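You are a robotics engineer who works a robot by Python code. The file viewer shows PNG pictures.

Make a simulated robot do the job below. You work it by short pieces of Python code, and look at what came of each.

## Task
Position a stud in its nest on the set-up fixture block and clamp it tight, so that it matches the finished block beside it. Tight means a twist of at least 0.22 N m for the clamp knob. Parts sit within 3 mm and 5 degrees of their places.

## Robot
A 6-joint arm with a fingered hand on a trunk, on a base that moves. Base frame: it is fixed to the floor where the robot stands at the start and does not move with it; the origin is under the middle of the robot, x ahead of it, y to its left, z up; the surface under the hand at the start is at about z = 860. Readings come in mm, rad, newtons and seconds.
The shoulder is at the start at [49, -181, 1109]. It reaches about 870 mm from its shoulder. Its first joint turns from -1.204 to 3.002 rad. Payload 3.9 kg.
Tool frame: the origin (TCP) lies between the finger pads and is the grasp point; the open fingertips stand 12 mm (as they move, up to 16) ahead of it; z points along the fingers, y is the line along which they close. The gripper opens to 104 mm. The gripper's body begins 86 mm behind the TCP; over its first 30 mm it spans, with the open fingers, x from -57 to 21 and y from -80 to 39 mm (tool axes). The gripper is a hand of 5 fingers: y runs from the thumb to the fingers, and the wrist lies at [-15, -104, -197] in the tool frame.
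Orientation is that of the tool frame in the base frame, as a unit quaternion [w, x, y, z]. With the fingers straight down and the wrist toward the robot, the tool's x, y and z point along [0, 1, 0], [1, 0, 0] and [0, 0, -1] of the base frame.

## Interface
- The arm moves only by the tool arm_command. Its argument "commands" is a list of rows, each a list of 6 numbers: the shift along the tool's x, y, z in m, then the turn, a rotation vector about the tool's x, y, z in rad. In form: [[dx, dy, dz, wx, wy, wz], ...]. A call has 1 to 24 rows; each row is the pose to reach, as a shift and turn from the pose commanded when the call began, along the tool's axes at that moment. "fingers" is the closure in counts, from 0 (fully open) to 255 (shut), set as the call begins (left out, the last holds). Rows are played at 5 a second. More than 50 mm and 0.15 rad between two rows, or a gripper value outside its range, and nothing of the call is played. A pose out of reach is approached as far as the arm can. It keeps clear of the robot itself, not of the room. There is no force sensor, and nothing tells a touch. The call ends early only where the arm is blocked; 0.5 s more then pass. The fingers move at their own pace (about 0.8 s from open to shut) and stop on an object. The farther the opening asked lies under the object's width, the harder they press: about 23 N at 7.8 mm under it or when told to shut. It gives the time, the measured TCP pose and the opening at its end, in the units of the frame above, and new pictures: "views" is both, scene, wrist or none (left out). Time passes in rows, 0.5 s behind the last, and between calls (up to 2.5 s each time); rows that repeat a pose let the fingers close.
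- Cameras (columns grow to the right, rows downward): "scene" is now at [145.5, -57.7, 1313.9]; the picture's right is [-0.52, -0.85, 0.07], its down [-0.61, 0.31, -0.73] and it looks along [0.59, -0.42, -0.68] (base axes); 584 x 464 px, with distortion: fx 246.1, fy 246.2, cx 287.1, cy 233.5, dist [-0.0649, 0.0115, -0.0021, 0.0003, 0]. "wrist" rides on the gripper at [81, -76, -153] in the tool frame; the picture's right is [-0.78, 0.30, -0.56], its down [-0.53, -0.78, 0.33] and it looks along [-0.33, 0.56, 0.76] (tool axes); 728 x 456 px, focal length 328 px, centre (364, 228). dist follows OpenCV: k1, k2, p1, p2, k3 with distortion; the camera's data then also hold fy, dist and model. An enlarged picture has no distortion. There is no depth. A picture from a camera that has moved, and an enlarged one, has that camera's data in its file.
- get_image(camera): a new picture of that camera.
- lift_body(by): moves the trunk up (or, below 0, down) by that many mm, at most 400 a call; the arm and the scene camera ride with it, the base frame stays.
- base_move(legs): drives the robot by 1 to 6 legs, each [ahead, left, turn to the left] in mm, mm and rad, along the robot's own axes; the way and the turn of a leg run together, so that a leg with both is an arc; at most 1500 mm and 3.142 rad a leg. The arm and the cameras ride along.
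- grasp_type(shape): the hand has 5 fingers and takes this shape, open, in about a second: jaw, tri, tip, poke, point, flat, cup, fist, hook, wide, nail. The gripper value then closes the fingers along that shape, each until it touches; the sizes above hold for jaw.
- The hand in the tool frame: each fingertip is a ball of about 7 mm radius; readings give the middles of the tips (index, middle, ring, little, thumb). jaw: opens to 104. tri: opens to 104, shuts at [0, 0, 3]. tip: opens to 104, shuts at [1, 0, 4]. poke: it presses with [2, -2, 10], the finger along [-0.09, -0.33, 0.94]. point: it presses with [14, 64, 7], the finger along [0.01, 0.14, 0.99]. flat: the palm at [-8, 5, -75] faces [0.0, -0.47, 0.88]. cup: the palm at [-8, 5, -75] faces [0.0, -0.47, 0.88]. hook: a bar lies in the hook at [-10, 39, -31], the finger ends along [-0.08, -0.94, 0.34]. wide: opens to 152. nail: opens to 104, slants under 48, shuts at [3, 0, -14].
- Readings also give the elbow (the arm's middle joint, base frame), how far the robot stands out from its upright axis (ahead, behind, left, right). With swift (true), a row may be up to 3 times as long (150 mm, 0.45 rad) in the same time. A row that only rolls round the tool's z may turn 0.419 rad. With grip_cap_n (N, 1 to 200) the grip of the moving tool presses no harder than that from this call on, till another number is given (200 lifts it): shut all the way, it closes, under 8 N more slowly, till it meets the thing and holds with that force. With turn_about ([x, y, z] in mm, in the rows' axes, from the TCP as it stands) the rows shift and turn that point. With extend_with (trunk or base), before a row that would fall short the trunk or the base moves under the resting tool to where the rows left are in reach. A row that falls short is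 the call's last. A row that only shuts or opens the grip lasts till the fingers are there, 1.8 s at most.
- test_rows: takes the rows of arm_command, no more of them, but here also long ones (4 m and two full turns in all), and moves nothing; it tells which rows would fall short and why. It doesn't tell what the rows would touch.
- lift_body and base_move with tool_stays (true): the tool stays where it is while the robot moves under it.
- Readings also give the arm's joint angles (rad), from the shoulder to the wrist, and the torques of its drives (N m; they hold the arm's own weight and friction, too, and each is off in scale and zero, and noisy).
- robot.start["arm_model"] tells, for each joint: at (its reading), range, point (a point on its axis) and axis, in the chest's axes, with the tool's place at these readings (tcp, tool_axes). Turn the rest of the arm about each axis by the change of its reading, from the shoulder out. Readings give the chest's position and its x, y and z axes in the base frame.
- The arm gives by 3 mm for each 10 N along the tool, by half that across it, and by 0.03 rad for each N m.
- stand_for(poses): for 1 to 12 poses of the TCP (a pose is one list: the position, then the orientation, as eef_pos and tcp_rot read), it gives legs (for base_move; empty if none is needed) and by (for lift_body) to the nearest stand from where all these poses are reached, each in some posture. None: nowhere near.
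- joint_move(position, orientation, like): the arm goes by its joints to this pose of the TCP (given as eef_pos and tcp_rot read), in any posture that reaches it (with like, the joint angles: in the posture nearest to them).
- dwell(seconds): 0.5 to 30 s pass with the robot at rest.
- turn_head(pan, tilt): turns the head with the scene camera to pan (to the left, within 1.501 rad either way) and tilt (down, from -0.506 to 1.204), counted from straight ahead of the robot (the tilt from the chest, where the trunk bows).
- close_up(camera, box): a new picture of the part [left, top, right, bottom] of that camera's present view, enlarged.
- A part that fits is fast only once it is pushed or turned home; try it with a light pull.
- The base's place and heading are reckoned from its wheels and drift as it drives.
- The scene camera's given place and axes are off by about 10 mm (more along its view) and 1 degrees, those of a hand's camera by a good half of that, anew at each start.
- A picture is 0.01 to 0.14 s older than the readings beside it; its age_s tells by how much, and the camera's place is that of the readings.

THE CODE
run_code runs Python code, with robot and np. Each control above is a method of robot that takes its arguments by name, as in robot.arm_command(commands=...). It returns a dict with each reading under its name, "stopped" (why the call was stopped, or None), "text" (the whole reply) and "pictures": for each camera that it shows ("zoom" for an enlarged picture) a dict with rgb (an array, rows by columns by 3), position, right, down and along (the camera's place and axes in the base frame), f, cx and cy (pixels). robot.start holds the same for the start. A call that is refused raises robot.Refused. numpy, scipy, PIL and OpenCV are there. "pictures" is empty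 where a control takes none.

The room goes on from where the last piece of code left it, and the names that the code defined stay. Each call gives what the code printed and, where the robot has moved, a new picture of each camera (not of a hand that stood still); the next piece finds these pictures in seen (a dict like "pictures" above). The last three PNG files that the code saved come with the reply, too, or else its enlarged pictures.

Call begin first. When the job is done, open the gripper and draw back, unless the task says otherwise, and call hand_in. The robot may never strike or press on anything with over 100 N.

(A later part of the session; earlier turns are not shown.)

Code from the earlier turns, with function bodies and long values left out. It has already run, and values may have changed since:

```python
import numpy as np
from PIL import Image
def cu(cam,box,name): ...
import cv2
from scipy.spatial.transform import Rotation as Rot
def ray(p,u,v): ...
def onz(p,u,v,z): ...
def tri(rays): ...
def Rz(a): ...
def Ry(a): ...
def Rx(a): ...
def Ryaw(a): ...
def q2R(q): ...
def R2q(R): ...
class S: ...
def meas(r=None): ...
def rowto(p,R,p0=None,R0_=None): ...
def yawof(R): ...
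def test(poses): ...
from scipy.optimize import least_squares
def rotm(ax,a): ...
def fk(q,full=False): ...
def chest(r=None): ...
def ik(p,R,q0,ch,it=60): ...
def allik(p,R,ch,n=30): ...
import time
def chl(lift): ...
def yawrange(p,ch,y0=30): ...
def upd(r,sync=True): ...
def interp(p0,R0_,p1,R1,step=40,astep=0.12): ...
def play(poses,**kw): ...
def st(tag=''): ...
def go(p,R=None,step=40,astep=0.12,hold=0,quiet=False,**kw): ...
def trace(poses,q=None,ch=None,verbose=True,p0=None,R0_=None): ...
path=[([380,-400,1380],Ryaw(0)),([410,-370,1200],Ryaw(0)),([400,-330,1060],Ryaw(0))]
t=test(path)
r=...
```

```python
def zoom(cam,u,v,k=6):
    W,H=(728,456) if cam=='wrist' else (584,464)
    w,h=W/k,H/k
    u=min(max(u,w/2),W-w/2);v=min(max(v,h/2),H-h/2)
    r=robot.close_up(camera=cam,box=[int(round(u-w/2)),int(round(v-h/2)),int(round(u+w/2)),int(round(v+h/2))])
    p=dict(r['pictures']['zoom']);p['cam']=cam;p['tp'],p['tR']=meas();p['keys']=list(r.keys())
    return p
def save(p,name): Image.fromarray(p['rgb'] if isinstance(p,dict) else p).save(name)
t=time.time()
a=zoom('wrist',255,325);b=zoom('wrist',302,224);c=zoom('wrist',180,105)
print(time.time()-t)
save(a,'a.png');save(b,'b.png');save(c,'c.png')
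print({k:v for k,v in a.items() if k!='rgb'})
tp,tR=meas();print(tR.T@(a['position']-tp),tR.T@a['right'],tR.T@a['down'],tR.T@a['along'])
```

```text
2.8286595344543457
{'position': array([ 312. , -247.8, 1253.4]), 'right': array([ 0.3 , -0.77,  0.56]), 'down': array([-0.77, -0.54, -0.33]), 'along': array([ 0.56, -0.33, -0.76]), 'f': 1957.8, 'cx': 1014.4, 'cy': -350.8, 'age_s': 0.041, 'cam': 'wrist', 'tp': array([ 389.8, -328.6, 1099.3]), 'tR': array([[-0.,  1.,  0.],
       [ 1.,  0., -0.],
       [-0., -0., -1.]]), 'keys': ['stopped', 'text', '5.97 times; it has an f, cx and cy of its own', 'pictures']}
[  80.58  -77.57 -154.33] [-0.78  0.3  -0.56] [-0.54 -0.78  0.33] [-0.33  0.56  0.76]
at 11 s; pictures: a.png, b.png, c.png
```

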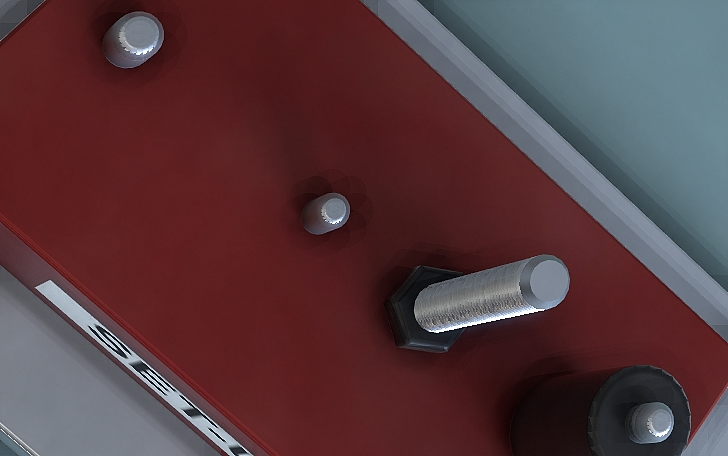

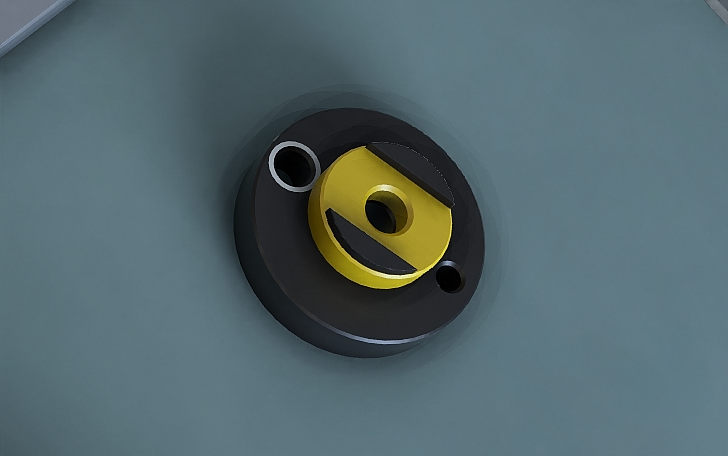

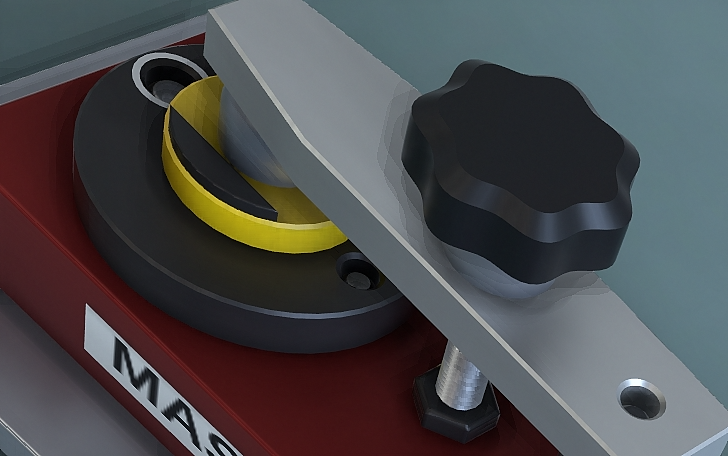

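```python
def proj(p,X):
    X=np.atleast_2d(np.array(X,float))-np.array(p['position'])
    x=X@np.array(p['right']);y=X@np.array(p['down']);z=X@np.array(p['along'])
    x=x/z;y=y/z
    if p.get('dist') is not None:
        k1,k2,p1,p2,k3=p['dist'];r2=x*x+y*y;s=1+k1*r2+k2*r2**2+k3*r2**3
        x,y=x*s+2*p1*x*y+p2*(r2+2*x*x),y*s+p1*(r2+2*y*y)+2*p2*x*y
    return np.c_[p['f']*x+p['cx'],p.get('fy',p['f'])*y+p['cy']]
def img(cam):
    p=dict(robot.get_image(camera=cam)['pictures'][cam]);p['cam']=cam;p['tp'],p['tR']=meas();return p
def mosaic(cam='wrist',k=3,box=None):
    "whole (or part of) wrist view at k times"
    W,H=728,456
    base=img(cam)
    box=box or [0,0,W,H]
    out=np.zeros((H*k,W*k,3),np.uint8)
    K=dict(base);K['f']=base['f']*k;K['cx']=(base['cx'])*k;K['cy']=(base['cy'])*k
    out=cv2.resize(base['rgb'],(W*k,H*k))
    w,h=W/k,H/k
    nx=int(np.ceil((box[2]-box[0])/(w-4)));ny=int(np.ceil((box[3]-box[1])/(h-4)))
    tiles=[]
    for v in (np.linspace(box[1]+h/2,box[3]-h/2,ny) if ny>1 else [(box[1]+box[3])/2]):
        for u in (np.linspace(box[0]+w/2,box[2]-w/2,nx) if nx>1 else [(box[0]+box[2])/2]):
            tiles.append(zoom(cam,u,v,k))
    return base,tiles
F0={'bd':[393.6,-280.2,923.4],'sd':[382.4,-320.8,925.7],'st':[375.9,-343.5,974],'hp':[367,-372.8,963]}
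base=img('wrist')
for k,v in F0.items(): print(k,proj(base,v),proj(a,v))
views=[]
def snap(pts,k=6,cam='wrist'):
    base=img(cam);V={'base':base,'z':{},'cmd':(S.p.copy(),S.R.copy()),'meas':meas(),'q':np.array(S.last['joint angles']),'chest':chest()}
    W,H=(728,456) if cam=='wrist' else (584,464)
    for n,X in pts.items():
        u,v=proj(base,X)[0]
        if 5<u<W-5 and 5<v<H-5 and (np.array(X)-base['position'])@base['along']>0: V['z'][n]=zoom(cam,u,v,k)
    return V
cands=[([390,-330,1100],0),([400,-340,1030],0),([400,-330,1040],-45),([400,-330,1040],45),([420,-330,1040],80),([400,-330,1040],-80),([330,-400,1030],0),([470,-380,1030],0)]
print(test([(p,Ryaw(y)) for p,y in cands]))
trace([(p,Ryaw(y)) for p,y in cands]);
```

```text
bd [[219.6  296.34]] [[152.78  57.01]]
sd [[252.95 326.42]] [[351.73 236.51]]
st [[289.92 339.39]] [[572.39 313.9 ]]
hp [[308.75 363.9 ]] [[684.71 460.14]]
every row is in reach
fingertips at the last pose, as now bent (base frame): [[528.0, -376.0, 1028.0], [529.0, -393.0, 1027.0], [529.0, -410.0, 1031.0], [527.0, -425.0, 1049.0], [411.0, -381.0, 1029.0]]
-> [ 390 -330 1100] 0 [ 0.47  0.51  0.    2.06  0.52 -1.82  0.24] 0.0 True
-> [ 400 -340 1030] 0 [ 0.34  0.48  0.    1.96  0.46 -1.61  0.18] 0.0 True
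-> [ 400 -330 1040] -45 [ 0.47  0.11  0.    1.83 -0.34 -1.8   0.6 ] 0.0 True
-> [ 400 -330 1040] 45 [ 0.47  0.65  0.    1.78  1.09 -1.65 -0.5 ] 0.0 True
-> [ 420 -330 1040] 80 [ 0.78  0.5   0.    1.35  1.14 -1.99 -1.17] 0.0 True
-> [ 400 -330 1040] -80 [ 0.6   0.    0.    1.57 -0.68 -1.94  1.06] 0.0 True
-> [ 330 -400 1030] 0 [-0.22  1.32  0.    2.14  0.85 -0.98  0.68] 0.0001 True
-> [ 470 -380 1030] 0 [ 0.57  0.44  0.    1.59  0.45 -1.51  0.01] 0.0001 True
at 11 s; pictures: scene, wrist
```

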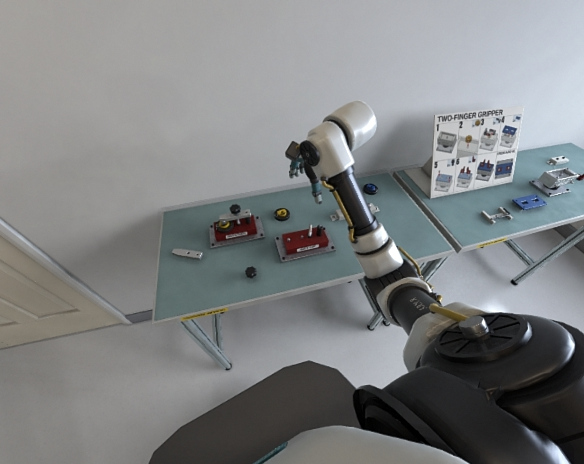

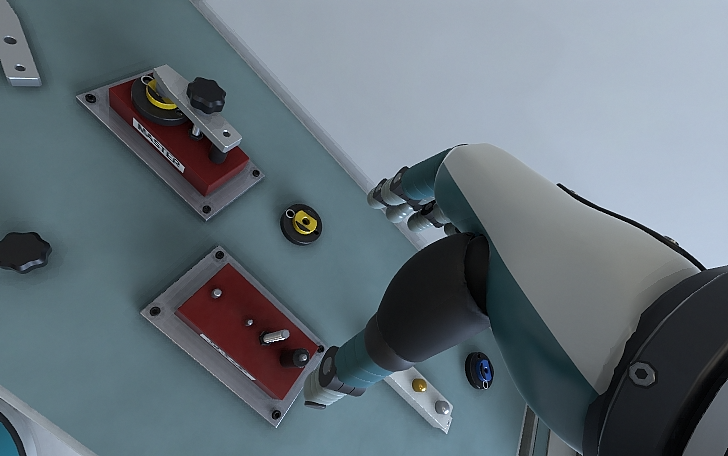

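```python
S.p=np.array([390,-330,1100.]);S.R=Ryaw(0)
FP={'dow':[386,-300,922],'post':[370,-358,960],
 's1':onz(base,155,311,880),'s2':onz(base,219,254,880),'s3':onz(base,276,414,880),'s4':onz(base,320,349,880),
 'm1':onz(base,90,98,880),'m3':onz(base,206,209,880),'m4':onz(base,256,173,880),
 'nest':onz(base,303,222,885),'mh':onz(base,227,134,955),'knob':onz(base,23,248,900),'dome':onz(base,442,407,905),'strap':onz(base,12,45,875)}
for k,v in FP.items(): print(k,np.array(v))
t=time.time()
views.append(snap(FP,5))
for p,y in cands[1:4]:
    go(p,Ryaw(y),hold=2)
    views.append(snap(FP,5))
    print(time.time()-t,list(views[-1]['z']))
def sheet(ims,cols=3,scale=0.5):
    ims=[cv2.resize(i,None,fx=scale,fy=scale,interpolation=cv2.INTER_AREA) if scale!=1 else i for i in ims]
    h=max(i.shape[0] for i in ims);w=max(i.shape[1] for i in ims)
    rows=(len(ims)+cols-1)//cols;out=np.zeros((rows*h,cols*w,3),np.uint8)
    for n,i in enumerate(ims): out[(n//cols)*h:(n//cols)*h+i.shape[0],(n%cols)*w:(n%cols)*w+i.shape[1]]=i
    return out
save(sheet([v['base']['rgb'] for v in views],2,1),'a.png')
```

```text
dow [ 386 -300  922]
post [ 370 -358  960]
s1 [ 365.62 -240.78  880.  ]
s2 [ 443.94 -260.27  880.  ]
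s3 [ 325.51 -394.72  880.  ]
s4 [ 402.95 -415.08  880.  ]
m1 [521.8  -68.42 880.  ]
m3 [ 481.86 -221.86  880.  ]
m4 [ 560.   -242.95  880.  ]
nest [ 534.15 -325.05  885.  ]
mh [ 529.76 -199.94  955.  ]
knob [ 364.06 -134.28  900.  ]
dome [ 401.53 -597.86  905.  ]
strap [527.6    9.01 875.  ]
 p [ 397.7 -339.8 1029.8] err [-2.3  0.2 -0.2] rot err deg [-0.16  0.    0.16] yaw 0.2 gap 103.5 q [ 0.35  0.47  0.    1.97  0.45 -1.63  0.17] t 12.0
22.2186918258667 ['dow', 'post', 's1', 's2', 's3', 's4', 'm1', 'm3', 'm4', 'nest', 'mh', 'dome']
 p [ 400.4 -329.1 1039.5] err [ 0.4  0.9 -0.5] rot err deg [0.06 0.15 0.18] yaw -44.8 gap 103.5 q [ 0.48  0.1   0.    1.84 -0.35 -1.81  0.59] t 14.1
32.78068232536316 ['dow', 'post', 's1', 's2', 's3', 's4', 'm3', 'm4', 'nest', 'mh', 'dome']
 p [ 400.1 -329.9 1040.2] err [0.1 0.1 0.2] rot err deg [0.04 0.11 0.23] yaw 45.2 gap 103.5 q [ 0.48  0.64  0.    1.79  1.09 -1.66 -0.49] t 17.4
46.00305676460266 ['dow', 'post', 's1', 's2', 's3', 's4', 'm1', 'm3', 'm4', 'nest', 'mh', 'knob', 'strap']
at 17 s; pictures: scene, wrist, a.png
```

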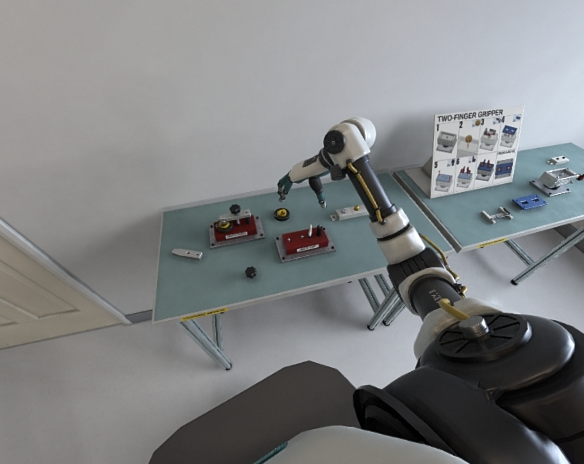

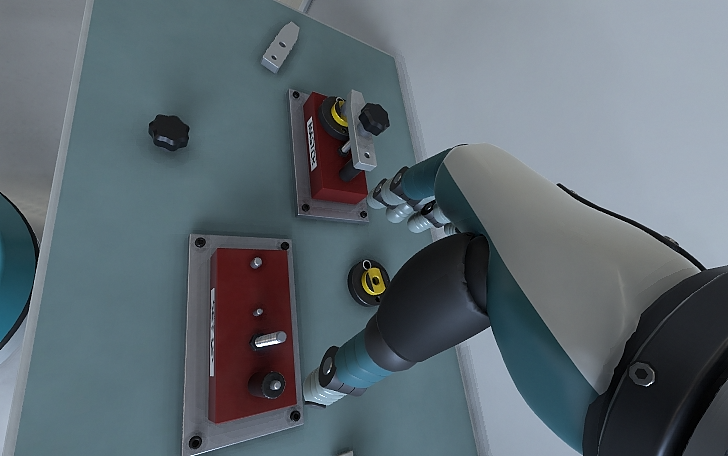

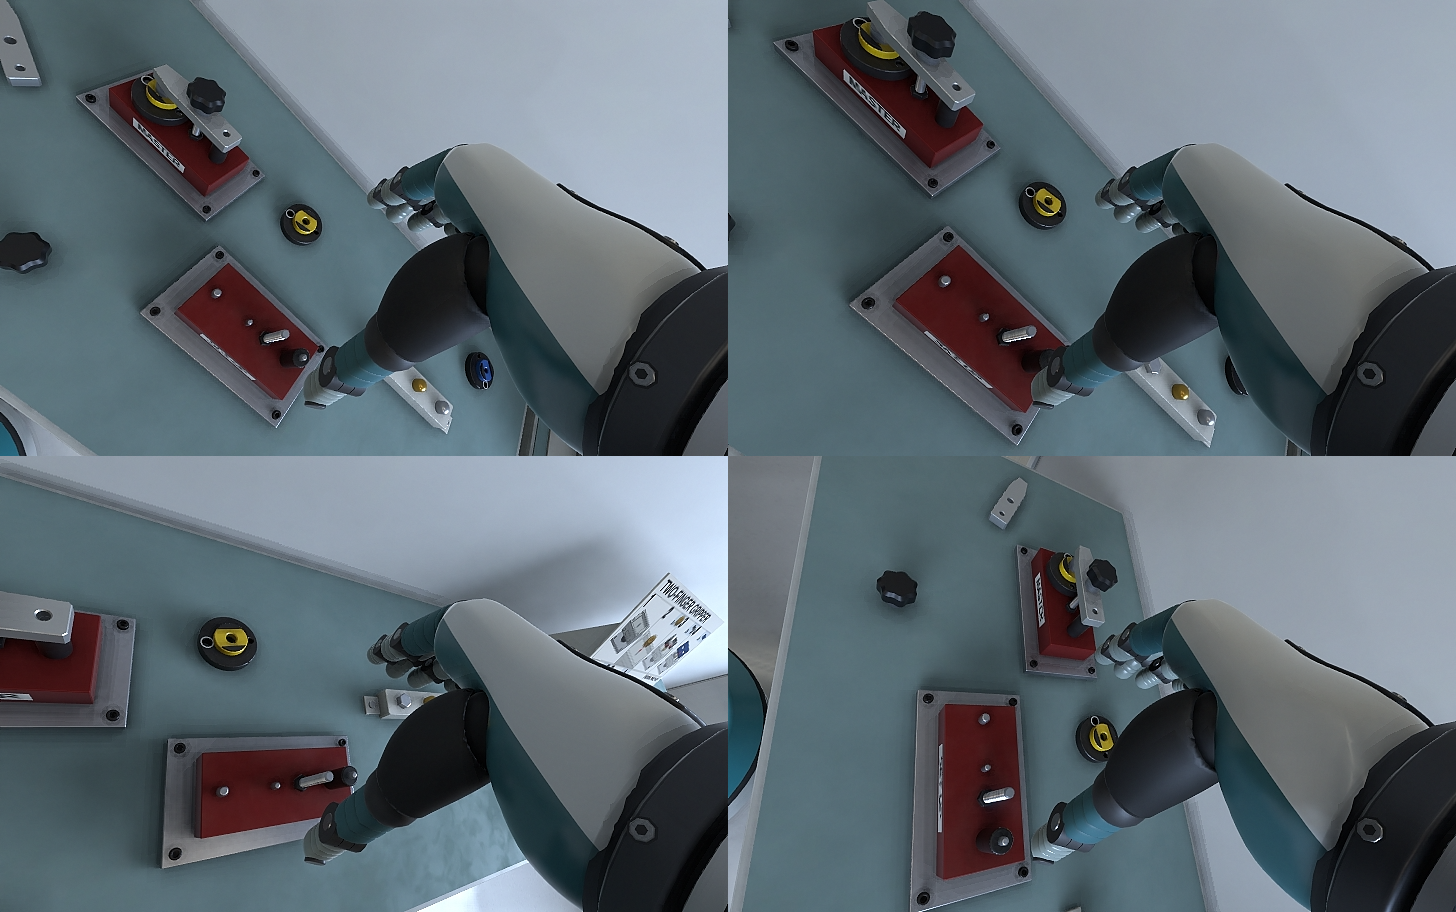

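```python
more=[([420,-330,1040],Ryaw(80)),([400,-330,1060],Ry(-22)@Ryaw(20)),([400,-330,1060],Rx(22)@Ryaw(0)),([400,-330,1060],Rx(-20)@Ryaw(-10)),([400,-330,1040],Ryaw(-80)),([400,-400,1040],Ry(15)@Ryaw(-20)),([470,-380,1030],Ryaw(0))]
t=test(more);print(t.split('\n')[0])
if 'every row' in t:
  for p,R in more:
    go(p,R,hold=3)
    views.append(snap(FP,5))
save(sheet([v['base']['rgb'] for v in views[4:]],3,0.7),'a.png')
```

```text
every row is in reach
 p [ 421.8 -329.9 1041.3] err [1.8 0.1 1.3] rot err deg [ 0.24  0.09 -0.21] yaw 79.8 gap 103.5 q [ 0.78  0.5   0.    1.36  1.15 -2.   -1.15] t 19.5
 p [ 400.5 -329.2 1060.1] err [0.5 0.8 0.1] rot err deg [0.07 0.41 0.08] yaw 21.4 gap 103.5 q [ 0.06  0.8   0.    2.15  0.71 -1.02  0.07] t 22.1
 p [ 399.8 -330.4 1059.9] err [-0.2 -0.4 -0.1] rot err deg [0.1  0.08 0.02] yaw 0.0 gap 103.5 q [ 0.32  0.78  0.    1.94  1.02 -1.4   0.45] t 24.2
 p [ 402.1 -330.9 1059.5] err [ 2.1 -0.9 -0.5] rot err deg [ 0.14  0.01 -0.05] yaw -9.5 gap 103.5 q [ 0.45  0.08  0.    1.94 -0.31 -1.69 -0.1 ] t 26.2
 p [ 399.5 -330.1 1039.9] err [-0.5 -0.1 -0.1] rot err deg [ 0.1   0.12 -0.02] yaw -80.0 gap 103.5 q [ 0.6  -0.01  0.    1.58 -0.7  -1.95  1.06] t 29.1
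 p [ 399.  -399.9 1039.6] err [-1.   0.1 -0.4] rot err deg [-0.07  0.1  -0.11] yaw -20.8 gap 103.5 q [ 0.58  0.42  0.    1.67  0.21 -1.9   0.26] t 31.6
 p [ 469.9 -379.9 1029.6] err [-0.1  0.1 -0.4] rot err deg [-0.16  0.16 -0.08] yaw -0.1 gap 103.5 q [ 0.57  0.44  0.    1.61  0.43 -1.53  0.01] t 33.1
at 33 s; pictures: scene, wrist, a.png
```

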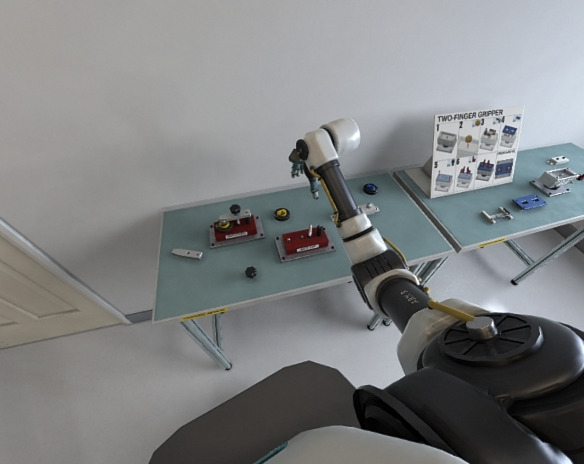

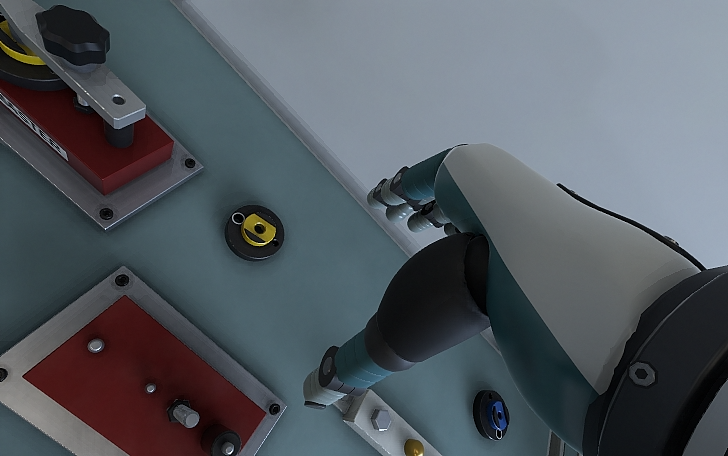

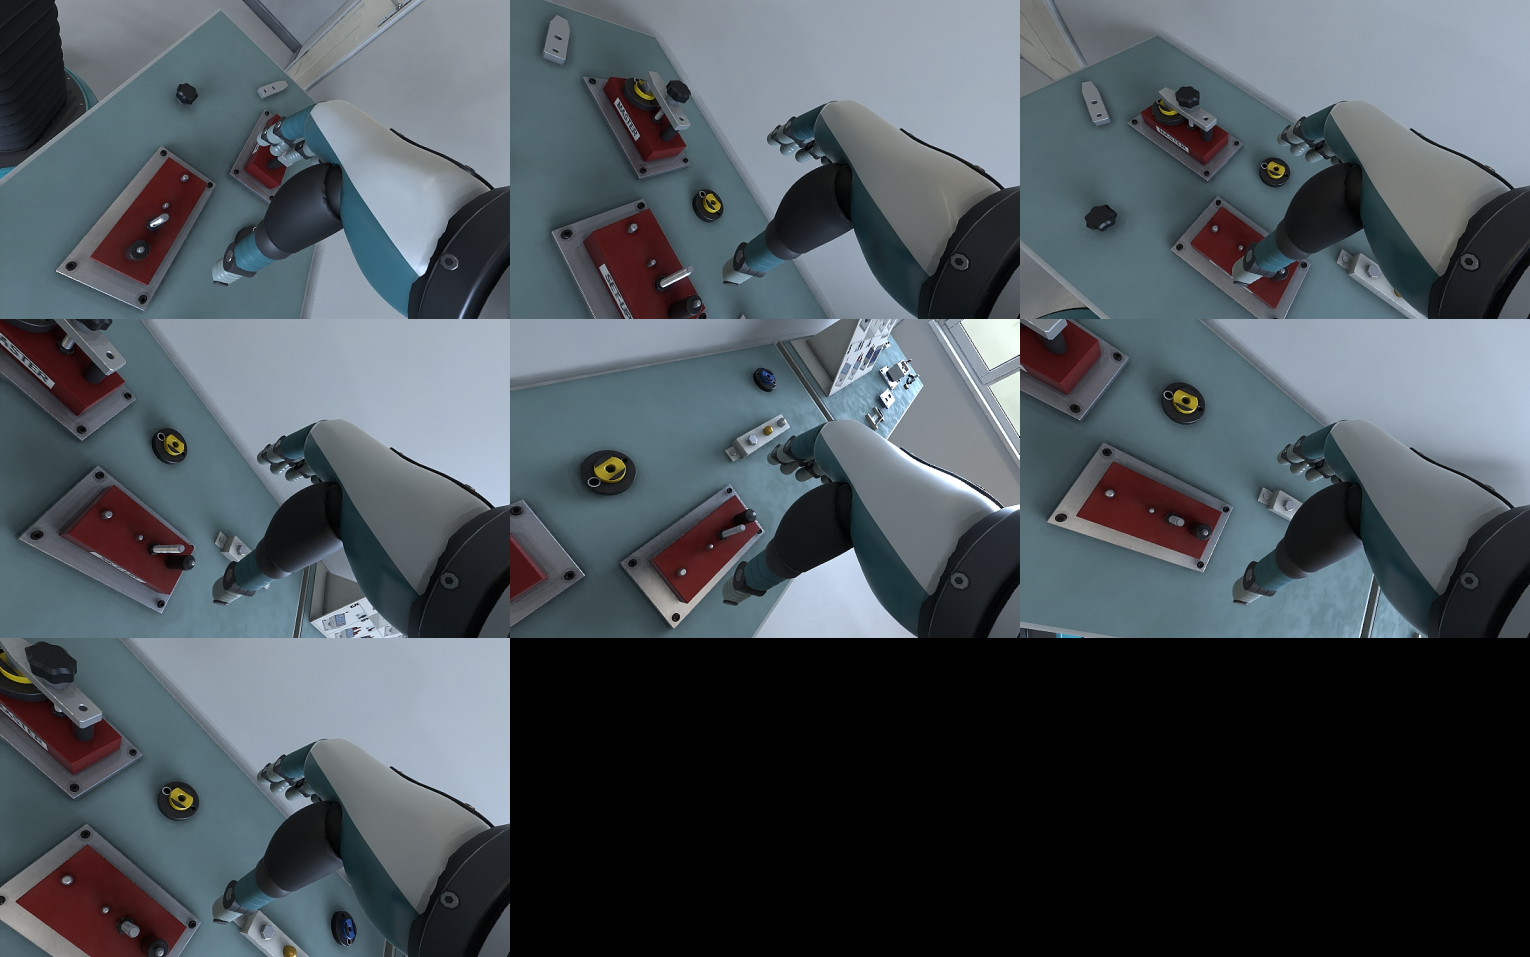

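```python
def ortho(p,X,half=10,res=0.1,B=None):
    "top view about X; picture right = -y, picture up = +x (or columns of B)"
    n=int(2*half/res);g=(np.arange(n)-(n-1)/2)*res
    e1,e2=(np.array([0,-1,0.]),np.array([-1,0,0.])) if B is None else B
    G=np.array(X,float)[None,None]+g[None,:,None]*e1+g[:,None,None]*e2
    uv=proj(p,G.reshape(-1,3)).reshape(n,n,2).astype(np.float32)-0.5
    return cv2.remap(p['rgb'],uv[...,0],uv[...,1],cv2.INTER_CUBIC)
def gam(im,g=0.6): return (255*(im/255.)**g).astype(np.uint8)
rows=[]
for n in ['s1','s2','s3','s4','m3','m4','mh']:
    rows+= [gam(ortho(v['z'][n],FP[n],14,0.2)) if n in v['z'] else np.zeros((140,140,3),np.uint8) for v in views]
save(sheet(rows,11,1),'a.png')
for v in views:
    tp,tR=v['meas'];b=v['base'];cp_,cR_=v['cmd']
    C=np.c_[b['right'],b['down'],b['along']]
    print(tR.T@(b['position']-tp),cR_.T@(b['position']-cp_),np.degrees(Rot.from_matrix(tR.T@C).as_rotvec()),np.degrees(Rot.from_matrix(cR_.T@C).as_rotvec()))
```

```text
[  80.58  -77.57 -154.33] [  82.2  -78.  -153.4] [-38.57  38.62 143.49] [-38.68  38.59 143.27]
[  80.88  -75.37 -152.53] [  81.3  -77.9 -152.1] [-38.42  38.51 143.59] [-38.53  38.48 143.36]
[  80.61  -75.74 -153.19] [  81.46  -75.94 -152.8 ] [-38.64  38.27 143.63] [-38.57  38.08 143.46]
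[  82.68  -77.36 -152.89] [  82.1   -77.43 -153.3 ] [-38.56  38.47 143.73] [-38.3   38.5  143.59]
[  82.19  -77.06 -151.7 ] [  80.36  -76.92 -152.9 ] [-38.7   38.68 143.61] [-38.72  38.97 143.83]
[  81.75  -77.17 -154.12] [  81.66  -75.53 -154.82] [-38.73  38.64 143.54] [-38.3   38.27 143.67]
[  81.6   -76.44 -153.9 ] [  80.96  -76.4  -154.2 ] [-38.55  38.49 143.53] [-38.41  38.42 143.61]
[  80.72  -77.03 -153.67] [  80.11  -74.65 -153.15] [-38.56  38.66 143.61] [-38.4   38.63 143.73]
[  80.65  -77.06 -152.08] [  80.44  -76.7  -152.  ] [-38.63  38.44 143.69] [-38.72  38.24 143.68]
[  81.11  -75.93 -153.16] [  81.28  -76.38 -152.52] [-38.59  38.47 143.64] [-38.71  38.31 143.74]
[  81.76  -78.35 -152.41] [  82.4  -77.9 -152. ] [-38.77  38.47 143.62] [-38.95  38.18 143.64]
at 33 s; pictures: a.png
```

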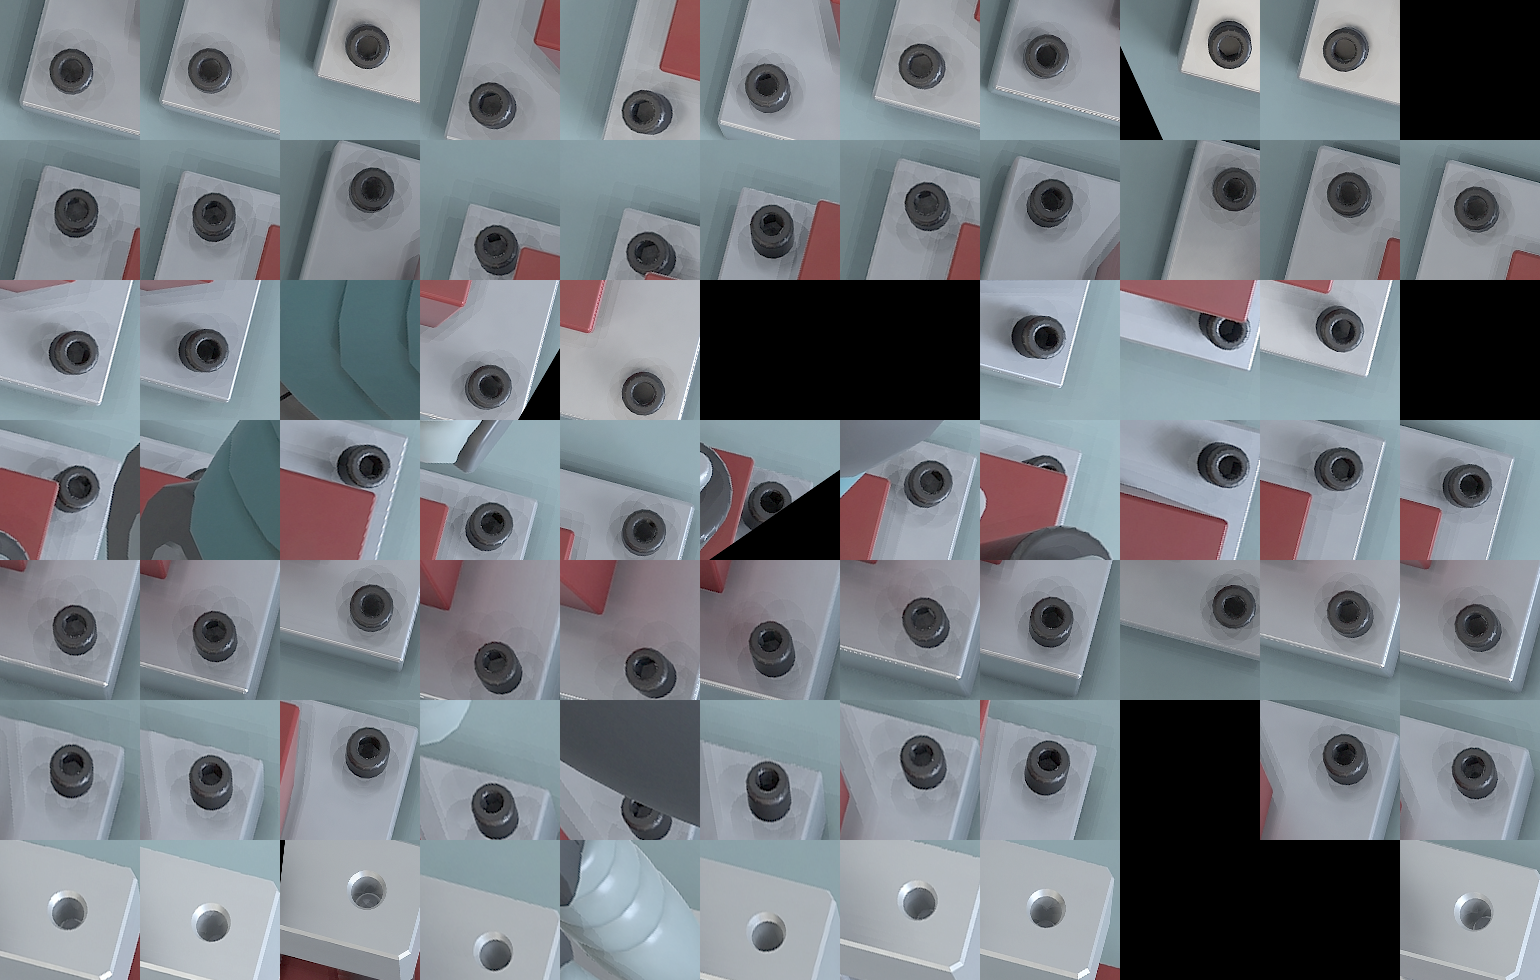

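```python
from scipy import ndimage as ndi
def pix2w(X,ij,half,res):
    n=int(2*half/res);return np.array(X,float)+np.array([-(ij[1]-(n-1)/2)*res,-(ij[0]-(n-1)/2)*res,0])  # ij=(col,row)
def screw(p,X,half=20,res=0.1,dbg=None):
    o=ortho(p,X,half,res).astype(float)
    g=o.max(2); valid=g>0
    gs=ndi.gaussian_filter(g,1.0)
    # find dark disc with bright surround
    resp=ndi.gaussian_filter(np.where(valid,np.log(g+5),np.log(100)),25)-ndi.gaussian_filter(np.where(valid,np.log(g+5),np.log(100)),60)
    m=70;r0,c0=np.unravel_index(np.argmin(resp[m:-m,m:-m]),resp[m:-m,m:-m].shape);r0+=m;c0+=m
    for it in range(2):
        th=np.linspace(0,2*np.pi,180,endpoint=False);rr=np.arange(32,75,0.5)
        prof=ndi.map_coordinates(gs,[r0+np.outer(np.sin(th),rr),c0+np.outer(np.cos(th),rr)],order=1)
        d=np.gradient(prof,axis=1);k=d.argmax(1);e=rr[k]
        e=ndi.median_filter(e,9,mode='wrap')
        pts=np.c_[c0+e*np.cos(th),r0+e*np.sin(th)].astype(np.float32)
        M=cv2.moments(pts);c0,r0=M['m10']/M['m00'],M['m01']/M['m00']
    if dbg is not None:
        im=gam(o.astype(np.uint8)).copy()
        cv2.polylines(im,[np.round(pts).astype(np.int32)],True,(0,255,0),1)
        dbg.append(cv2.getRectSubPix(im,(140,140),(float(c0),float(r0))))
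    W=pix2w(X,(c0,r0),half,res)
    return proj(p,W)[0]
good={'s1':range(10),'s2':[0,1,2,5,6,7,8,9,10],'s3':[0,1,3,4,7,9],'s4':[2,3,4,6,8,9,10],'m3':range(11),'m4':[0,1,2,3,5,6,7,9,10],'m1':range(11)}
obs=[];dbg=[]
for n in good:
    for i,v in enumerate(views):
        if i in good[n] and n in v['z']:
            uv=screw(v['z'][n],FP[n],dbg=dbg);z=v['z'][n]
            obs.append((i,n,(uv[0]-z['cx'])/z['f'],(uv[1]-z['cy'])/z['f']))
        else: dbg.append(np.zeros((140,140,3),np.uint8))
save(sheet(dbg,11,1),'a.png')
rows=[]
for n,zn in [('bd','dow'),('sd','dow'),('st','post'),('hp','post')]:
    rows+= [gam(ortho(v['z'][zn],F0[n],14,0.2),0.8) if zn in v['z'] else np.zeros((140,140,3),np.uint8) for v in views]
save(sheet(rows,11,1),'b.png')
```

```text
at 33 s; pictures: a.png, b.png
```

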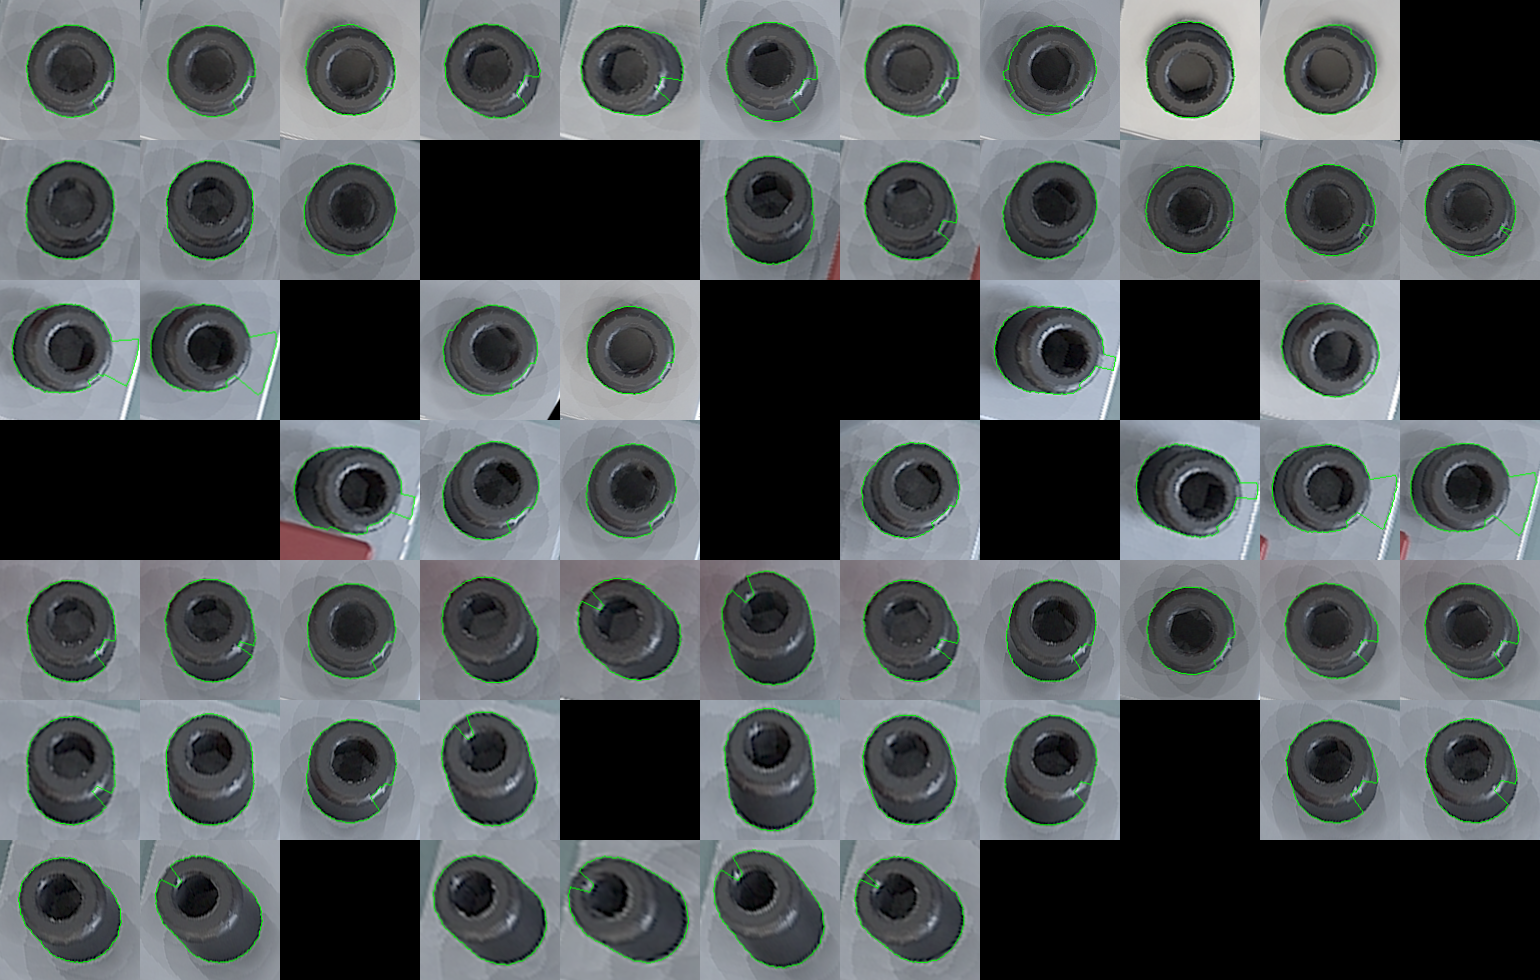

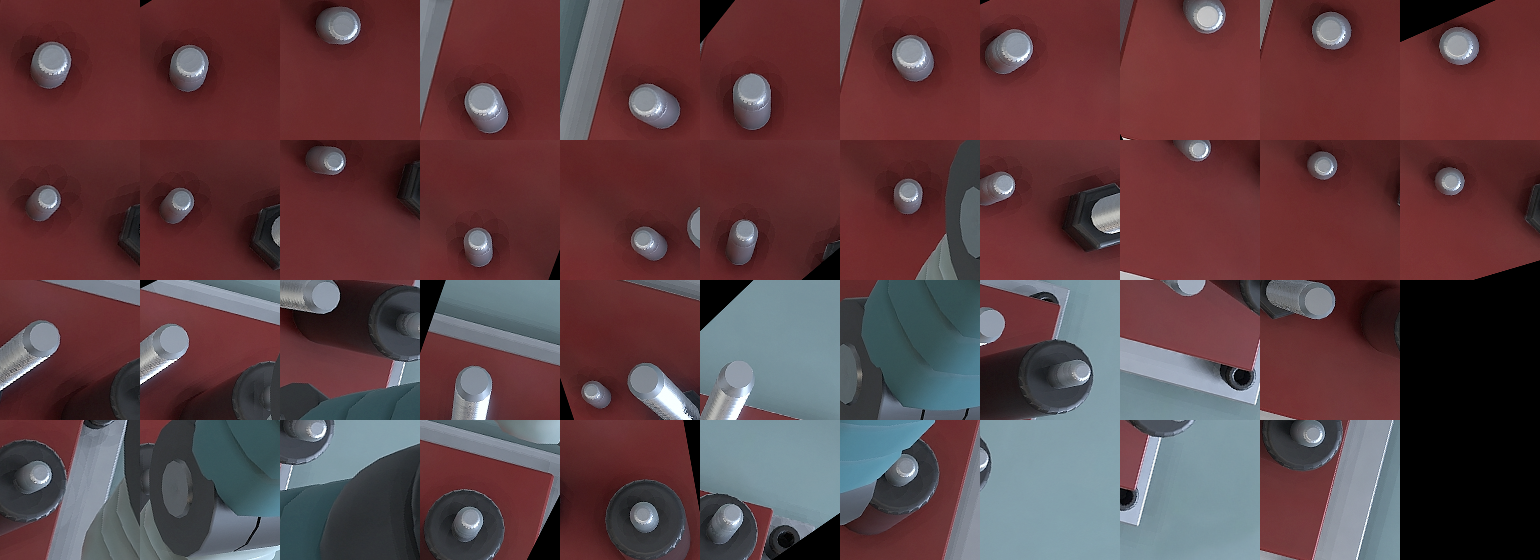

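```python
def robell(pts):
    keep=np.ones(len(pts),bool)
    for it in range(6):
        (cx,cy),(a,b),an=cv2.fitEllipse(pts[keep].astype(np.float32))
        t=np.radians(an);d=pts-[cx,cy];u=d@[np.cos(t),np.sin(t)];w=d@[-np.sin(t),np.cos(t)]
        e=np.abs(np.sqrt((2*u/a)**2+(2*w/b)**2)-1)*(a+b)/4
        keep=e<=max(np.percentile(e,75),1.2)
    return cx,cy,a,b,an,np.median(e)
def screw(p,X,half=20,res=0.1,dbg=None):
    o=ortho(p,X,half,res).astype(float)
    g=o.max(2); valid=g>0
    gs=ndi.gaussian_filter(g,1.0)
    L=np.where(valid,np.log(g+5),np.log(100))
    resp=ndi.gaussian_filter(L,25)-ndi.gaussian_filter(L,60)
    m=70;r0,c0=np.unravel_index(np.argmin(resp[m:-m,m:-m]),resp[m:-m,m:-m].shape);r0+=m;c0+=m
    for it in range(3):
        th=np.linspace(0,2*np.pi,180,endpoint=False);rr=np.arange(36,72,0.25)
        prof=ndi.map_coordinates(np.log(gs+20),[r0+np.outer(np.sin(th),rr),c0+np.outer(np.cos(th),rr)],order=1)
        d=np.gradient(prof,axis=1);k=d.argmax(1);e=rr[k]
        pts=np.c_[c0+e*np.cos(th),r0+e*np.sin(th)].astype(np.float32)
        c0,r0,a_,b_,an,er=robell(pts)
    if dbg is not None:
        im=gam(o.astype(np.uint8)).copy()
        cv2.ellipse(im,((c0,r0),(a_,b_),an),(0,255,0),1)
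        dbg.append(cv2.getRectSubPix(im,(140,140),(float(c0),float(r0))))
    return proj(p,pix2w(X,(c0,r0),half,res))[0]
def dowel(p,X,half=20,res=0.1):
    o=ortho(p,X,half,res).astype(float)
    s=ndi.gaussian_filter((o[...,1]+o[...,2])/2/(o[...,0]+5),1)
    lab,n=ndi.label(ndi.binary_fill_holes(s>0.7))
    best=None
    for k in range(1,n+1):
        mk=lab==k;A=mk.sum()*res*res
        if 15<A<110 and not (mk[0].any() or mk[-1].any() or mk[:,0].any() or mk[:,-1].any()):
            r0,c0=ndi.center_of_mass(mk);W=pix2w(X,(c0,r0),half,res);d=np.linalg.norm(W-X)
            if best is None or d<best[0]: best=(d,W,A)
    return None if best is None or best[0]>15 else proj(p,best[1])[0]
obs=[];dbg=[]
for n in good:
    for i,v in enumerate(views):
        if i in good[n] and n in v['z']:
            uv=screw(v['z'][n],FP[n],dbg=dbg);z=v['z'][n]
            obs.append((i,n,(uv[0]-z['cx'])/z['f'],(uv[1]-z['cy'])/z['f']))
        else: dbg.append(np.zeros((140,140,3),np.uint8))
save(sheet(dbg,11,0.7),'a.png')
for n in ['bd','sd']:
    for i,v in enumerate(views):
        z=v['z']['dow'];uv=dowel(z,np.array(F0[n])-[0,0,8])
        if uv is not None: obs.append((i,n,(uv[0]-z['cx'])/z['f'],(uv[1]-z['cy'])/z['f']))
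        else: print('none',n,i)
def camRp(b): 
    C=np.c_[b['right'],b['down'],b['along']];U,_,Vt=np.linalg.svd(C);return np.array(b['position']),U@Vt
names=sorted(set(o[1] for o in obs));init={**FP,**F0}
def rv(v): return Rot.from_rotvec(v).as_matrix()
nomR=Rot.from_rotvec(np.radians([-38.6,38.5,143.6])).as_matrix();nomp=np.array([81.2,-76.7,-153.1])
def BA(obs,views,names,init):
    nv=len(views)
    x0=np.r_[np.zeros(6),np.zeros(6*nv),np.concatenate([init[n] for n in names])]
    def unpack(x):
        hp=nomp+x[:3];hR=nomR@rv(x[3:6])
        T=[(views[i]['meas'][0]+x[6+6*i:9+6*i],rv(x[9+6*i:12+6*i])@views[i]['meas'][1]) for i in range(nv)]
        X={n:x[6+6*nv+3*k:9+6*nv+3*k] for k,n in enumerate(names)}
        return hp,hR,T,X
    def res(x):
        hp,hR,T,X=unpack(x);out=[]
        for i,n,a,b in obs:
            tp,tR=T[i];c=(tR@hR).T@(X[n]-tp-tR@hp);out+=[(c[0]/c[2]-a)*c[2]/0.1,(c[1]/c[2]-b)*c[2]/0.1]
        for i in range(nv):
            out+=list(x[6+6*i:9+6*i]/0.7)+list(x[9+6*i:12+6*i]/0.002)
            # second reading: given camera pose
            gp,gR=camRp(views[i]['base']);tp,tR=T[i]
            out+=list((tp+tR@nomp-gp)/0.7)+list(Rot.from_matrix(tR@nomR@gR.T).as_rotvec()/0.002)
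        out+=list(x[:3]/10)
        return np.array(out)
    s=least_squares(res,x0,loss='soft_l1',x_scale='jac')
    return s,unpack(s.x),res(s.x)
s,(HP,HR,TT,XX),rr=BA(obs,views,names,init)
print('hand-eye',HP,np.degrees(s.x[3:6]))
e=rr[:2*len(obs)].reshape(-1,2)*0.1;print('rms mm',np.sqrt((e**2).mean()),np.abs(e).max())
for n in names: print(n,XX[n])
for i,v in enumerate(views):
    gp,gR=camRp(v['base']);tp,tR=TT[i]
    print(i,'true-meas',tp-v['meas'][0],np.degrees(Rot.from_matrix(tR@v['meas'][1].T).as_rotvec()),'true-cmd',tp-v['cmd'][0],np.degrees(Rot.from_matrix(tR@v['cmd'][1].T).as_rotvec()),'true-cam',tp+tR@nomp-gp,np.degrees(Rot.from_matrix(tR@nomR@gR.T).as_rotvec()))
cov=np.linalg.inv(s.jac.T@s.jac);print(np.sqrt(np.diag(cov))[:6])
```

```text
hand-eye [  73.48  -81.22 -151.61] [ 0.26 -0.22  0.1 ]
rms mm 0.045659052609430865 0.18362622124742597
bd [ 395.41 -283.67  905.27]
m1 [521.71 -71.57 872.52]
m3 [ 481.08 -227.86  872.14]
m4 [ 560.25 -248.48  872.09]
s1 [ 362.79 -246.62  872.48]
s2 [ 441.92 -267.2   872.22]
s3 [ 322.06 -403.07  871.61]
s4 [ 401.35 -423.67  871.66]
sd [ 384.67 -325.33  905.43]
0 true-meas [-0.06 -0.45  0.14] [ 0.01 -0.07  0.05] true-cmd [-0.26  0.95 -0.56] [-0.15 -0.07  0.21] true-cam [ 0.56  0.07 -1.17] [ 0.    0.01 -0.06]
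1 true-meas [1.31 0.09 0.44] [ 0.04 -0.05  0.06] true-cmd [-0.99  0.29  0.24] [-0.13 -0.05  0.22] true-cam [-0.25  0.22  1.  ] [-0.07 -0.08 -0.01]
2 true-meas [-0.42 -0.91  0.02] [-0.01  0.08 -0.04] true-cmd [-0.02 -0.01 -0.48] [0.05 0.23 0.14] true-cam [-0.39  0.21 -0.09] [-0.08 -0.07 -0.01]
3 true-meas [-0.2   0.35  0.05] [ 0.    0.02 -0.02] true-cmd [-0.1   0.45  0.25] [0.05 0.13 0.2 ] true-cam [ 1.38 -0.19  0.3 ] [-0.03 -0.05  0.08]
4 true-meas [-0.51 -0.18 -0.97] [ 0.05 -0.   -0.04] true-cmd [ 1.29 -0.08  0.33] [ 0.29  0.09 -0.26] true-cam [ 0.47 -0.07  0.37] [-0.09  0.04  0.01]
5 true-meas [-0.65  0.24  0.39] [ 0.   -0.08 -0.11] true-cmd [-0.15  1.04  0.49] [ 0.07  0.33 -0.03] true-cam [ 0.26  0.15 -0.52] [ 0.03  0.06 -0.1 ]
6 true-meas [0.35 0.69 0.33] [0.03 0.05 0.14] true-cmd [0.15 0.29 0.23] [0.13 0.13 0.16] true-cam [ 0.2   0.33 -0.48] [0.03 0.06 0.06]
7 true-meas [-1.17  0.14  0.18] [ 0.02 -0.04  0.01] true-cmd [ 0.93 -0.76 -0.32] [ 0.17 -0.03 -0.03] true-cam [-0.87  0.27 -0.48] [-0.02  0.07 -0.02]
8 true-meas [ 0.09  0.23 -0.11] [ 0.02  0.01 -0.05] true-cmd [-0.41  0.13 -0.21] [ 0.13  0.14 -0.07] true-cam [ 0.81 -0.15  0.93] [-0.01  0.01  0.04]
9 true-meas [ 0.29 -0.25 -0.64] [ 0.05  0.05 -0.04] true-cmd [-0.71 -0.15 -1.04] [-0.02  0.15 -0.15] true-cam [-0.2  -0.05 -0.42] [0.04 0.03 0.  ]
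10 true-meas [-1.05 -0.38 -0.07] [-0.06 -0.09  0.01] true-cmd [-1.15 -0.28 -0.47] [-0.22  0.07 -0.07] true-cam [ 0.35 -0.78  0.41] [ 0.04 -0.07  0.09]
[0.58 0.61 1.31 0.   0.   0.  ]
at 33 s; pictures: a.png
```

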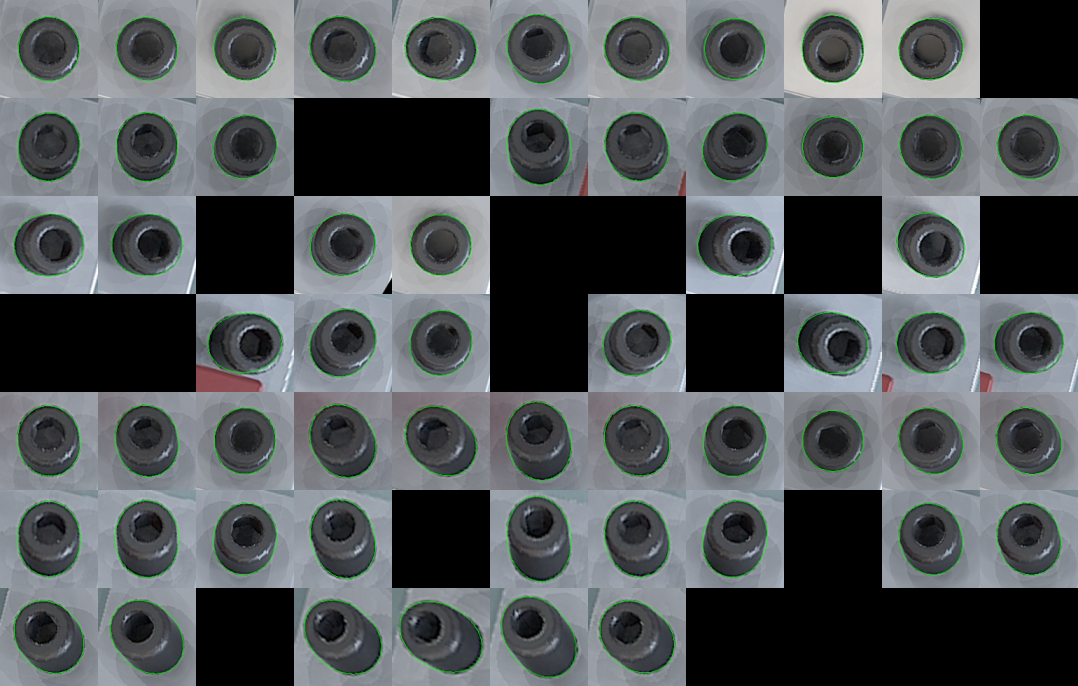

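```python
def BA(obs,views,names,init):
    nv=len(views)
    x0=np.r_[np.zeros(6),np.zeros(6*nv),np.concatenate([init[n] for n in names])]
    def unpack(x):
        hp=nomp+x[:3];hR=nomR@rv(x[3:6])
        T=[(views[i]['meas'][0]+x[6+6*i:9+6*i],rv(x[9+6*i:12+6*i])@views[i]['meas'][1]) for i in range(nv)]
        X={n:x[6+6*nv+3*k:9+6*nv+3*k] for k,n in enumerate(names)}
        return hp,hR,T,X
    def res(x):
        hp,hR,T,X=unpack(x);out=[]
        for i,n,a,b in obs:
            tp,tR=T[i];c=(tR@hR).T@(X[n]-tp-tR@hp);out+=[(c[0]/c[2]-a)*c[2]/0.07,(c[1]/c[2]-b)*c[2]/0.07]
        for i in range(nv):
            out+=list(x[6+6*i:9+6*i]/0.55)+list(x[9+6*i:12+6*i]/0.001)
            gp,gR=camRp(views[i]['base']);tp,tR=T[i]
            out+=list((tp+tR@nomp-gp)/0.55)+list(Rot.from_matrix(tR@nomR@gR.T).as_rotvec()/0.001)
        out+=list(x[:3]/10)
        zs=np.array([X[n][2] for n in ['s1','s2','s3','s4','m1','m3','m4']]);out+=list((zs-zs.mean())/0.1)
        return np.array(out)
    s=least_squares(res,x0,loss='soft_l1',f_scale=2,x_scale='jac')
    return s,unpack(s.x),res(s.x)
s,(HP,HR,TT,XX),rr=BA(obs,views,names,XX)
print('hand-eye',HP,np.degrees(s.x[3:6]))
e=rr[:2*len(obs)].reshape(-1,2)*0.07;print('rms mm',np.sqrt((e**2).mean()),np.abs(e).max())
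for n in names: print(n,XX[n])
def withpose(p,tp,tR):
    q=dict(p);C=tR@HR;q['position']=tp+tR@HP;q['right'],q['down'],q['along']=C.T;q['tp'],q['tR']=tp,tR;return q
for v,(tp,tR) in zip(views,TT):
    v['T']=(tp,tR);v['c']={n:withpose(z,tp,tR) for n,z in v['z'].items()};v['cb']=withpose(v['base'],tp,tR)
def grid(p,X,half,res,step=5,g=0.7,B=None):
    o=gam(ortho(p,X,half,res,B),g).copy();n=o.shape[0];c=(n-1)/2
    for k in range(-int(half/step),int(half/step)+1):
        for l in range(-int(half/step),int(half/step)+1):
            cv2.circle(o,(int(round(c+k*step/res)),int(round(c+l*step/res))),1 if (k or l) else 2,(0,255,255) if (k or l) else (255,0,255),-1)
    return o
save(sheet([grid(views[i]['c']['nest'],[535,-332,872],36,0.15) for i in [1,2,5,8,9,10]],3,1),'a.png')
print([(i,list(v['z'])) for i,v in enumerate(views)])
```

```text
hand-eye [  73.58  -81.2  -151.65] [ 0.25 -0.19  0.06]
rms mm 0.049278431409851685 0.16765054141355334
bd [ 395.39 -283.79  905.29]
m1 [521.72 -71.52 872.17]
m3 [ 481.05 -227.97  872.11]
m4 [ 560.19 -248.55  872.13]
s1 [ 362.77 -246.77  872.34]
s2 [ 441.91 -267.32  872.19]
s3 [ 322.11 -403.14  872.09]
s4 [ 401.35 -423.71  872.07]
sd [ 384.67 -325.45  905.53]
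[(0, ['dow', 'post', 's1', 's2', 's3', 's4', 'm1', 'm3', 'm4', 'nest', 'mh', 'knob', 'dome', 'strap']), (1, ['dow', 'post', 's1', 's2', 's3', 's4', 'm1', 'm3', 'm4', 'nest', 'mh', 'dome']), (2, ['dow', 'post', 's1', 's2', 's3', 's4', 'm3', 'm4', 'nest', 'mh', 'dome']), (3, ['dow', 'post', 's1', 's2', 's3', 's4', 'm1', 'm3', 'm4', 'nest', 'mh', 'knob', 'strap']), (4, ['dow', 'post', 's1', 's2', 's3', 's4', 'm1', 'm3', 'm4', 'nest', 'mh', 'knob', 'strap']), (5, ['dow', 'post', 's1', 's2', 's4', 'm1', 'm3', 'm4', 'nest', 'mh', 'strap']), (6, ['dow', 'post', 's1', 's2', 's4', 'm1', 'm3', 'm4', 'nest', 'mh', 'knob', 'dome', 'strap']), (7, ['dow', 'post', 's1', 's2', 's3', 's4', 'm3', 'm4', 'nest', 'mh', 'dome']), (8, ['dow', 'post', 's1', 's2', 's3', 's4', 'm3', 'nest', 'dome']), (9, ['dow', 'post', 's1', 's2', 's3', 's4', 'm3', 'm4', 'nest', 'dome']), (10, ['dow', 's2', 's4', 'm3', 'm4', 'nest', 'mh'])]
at 33 s; pictures: a.png
```

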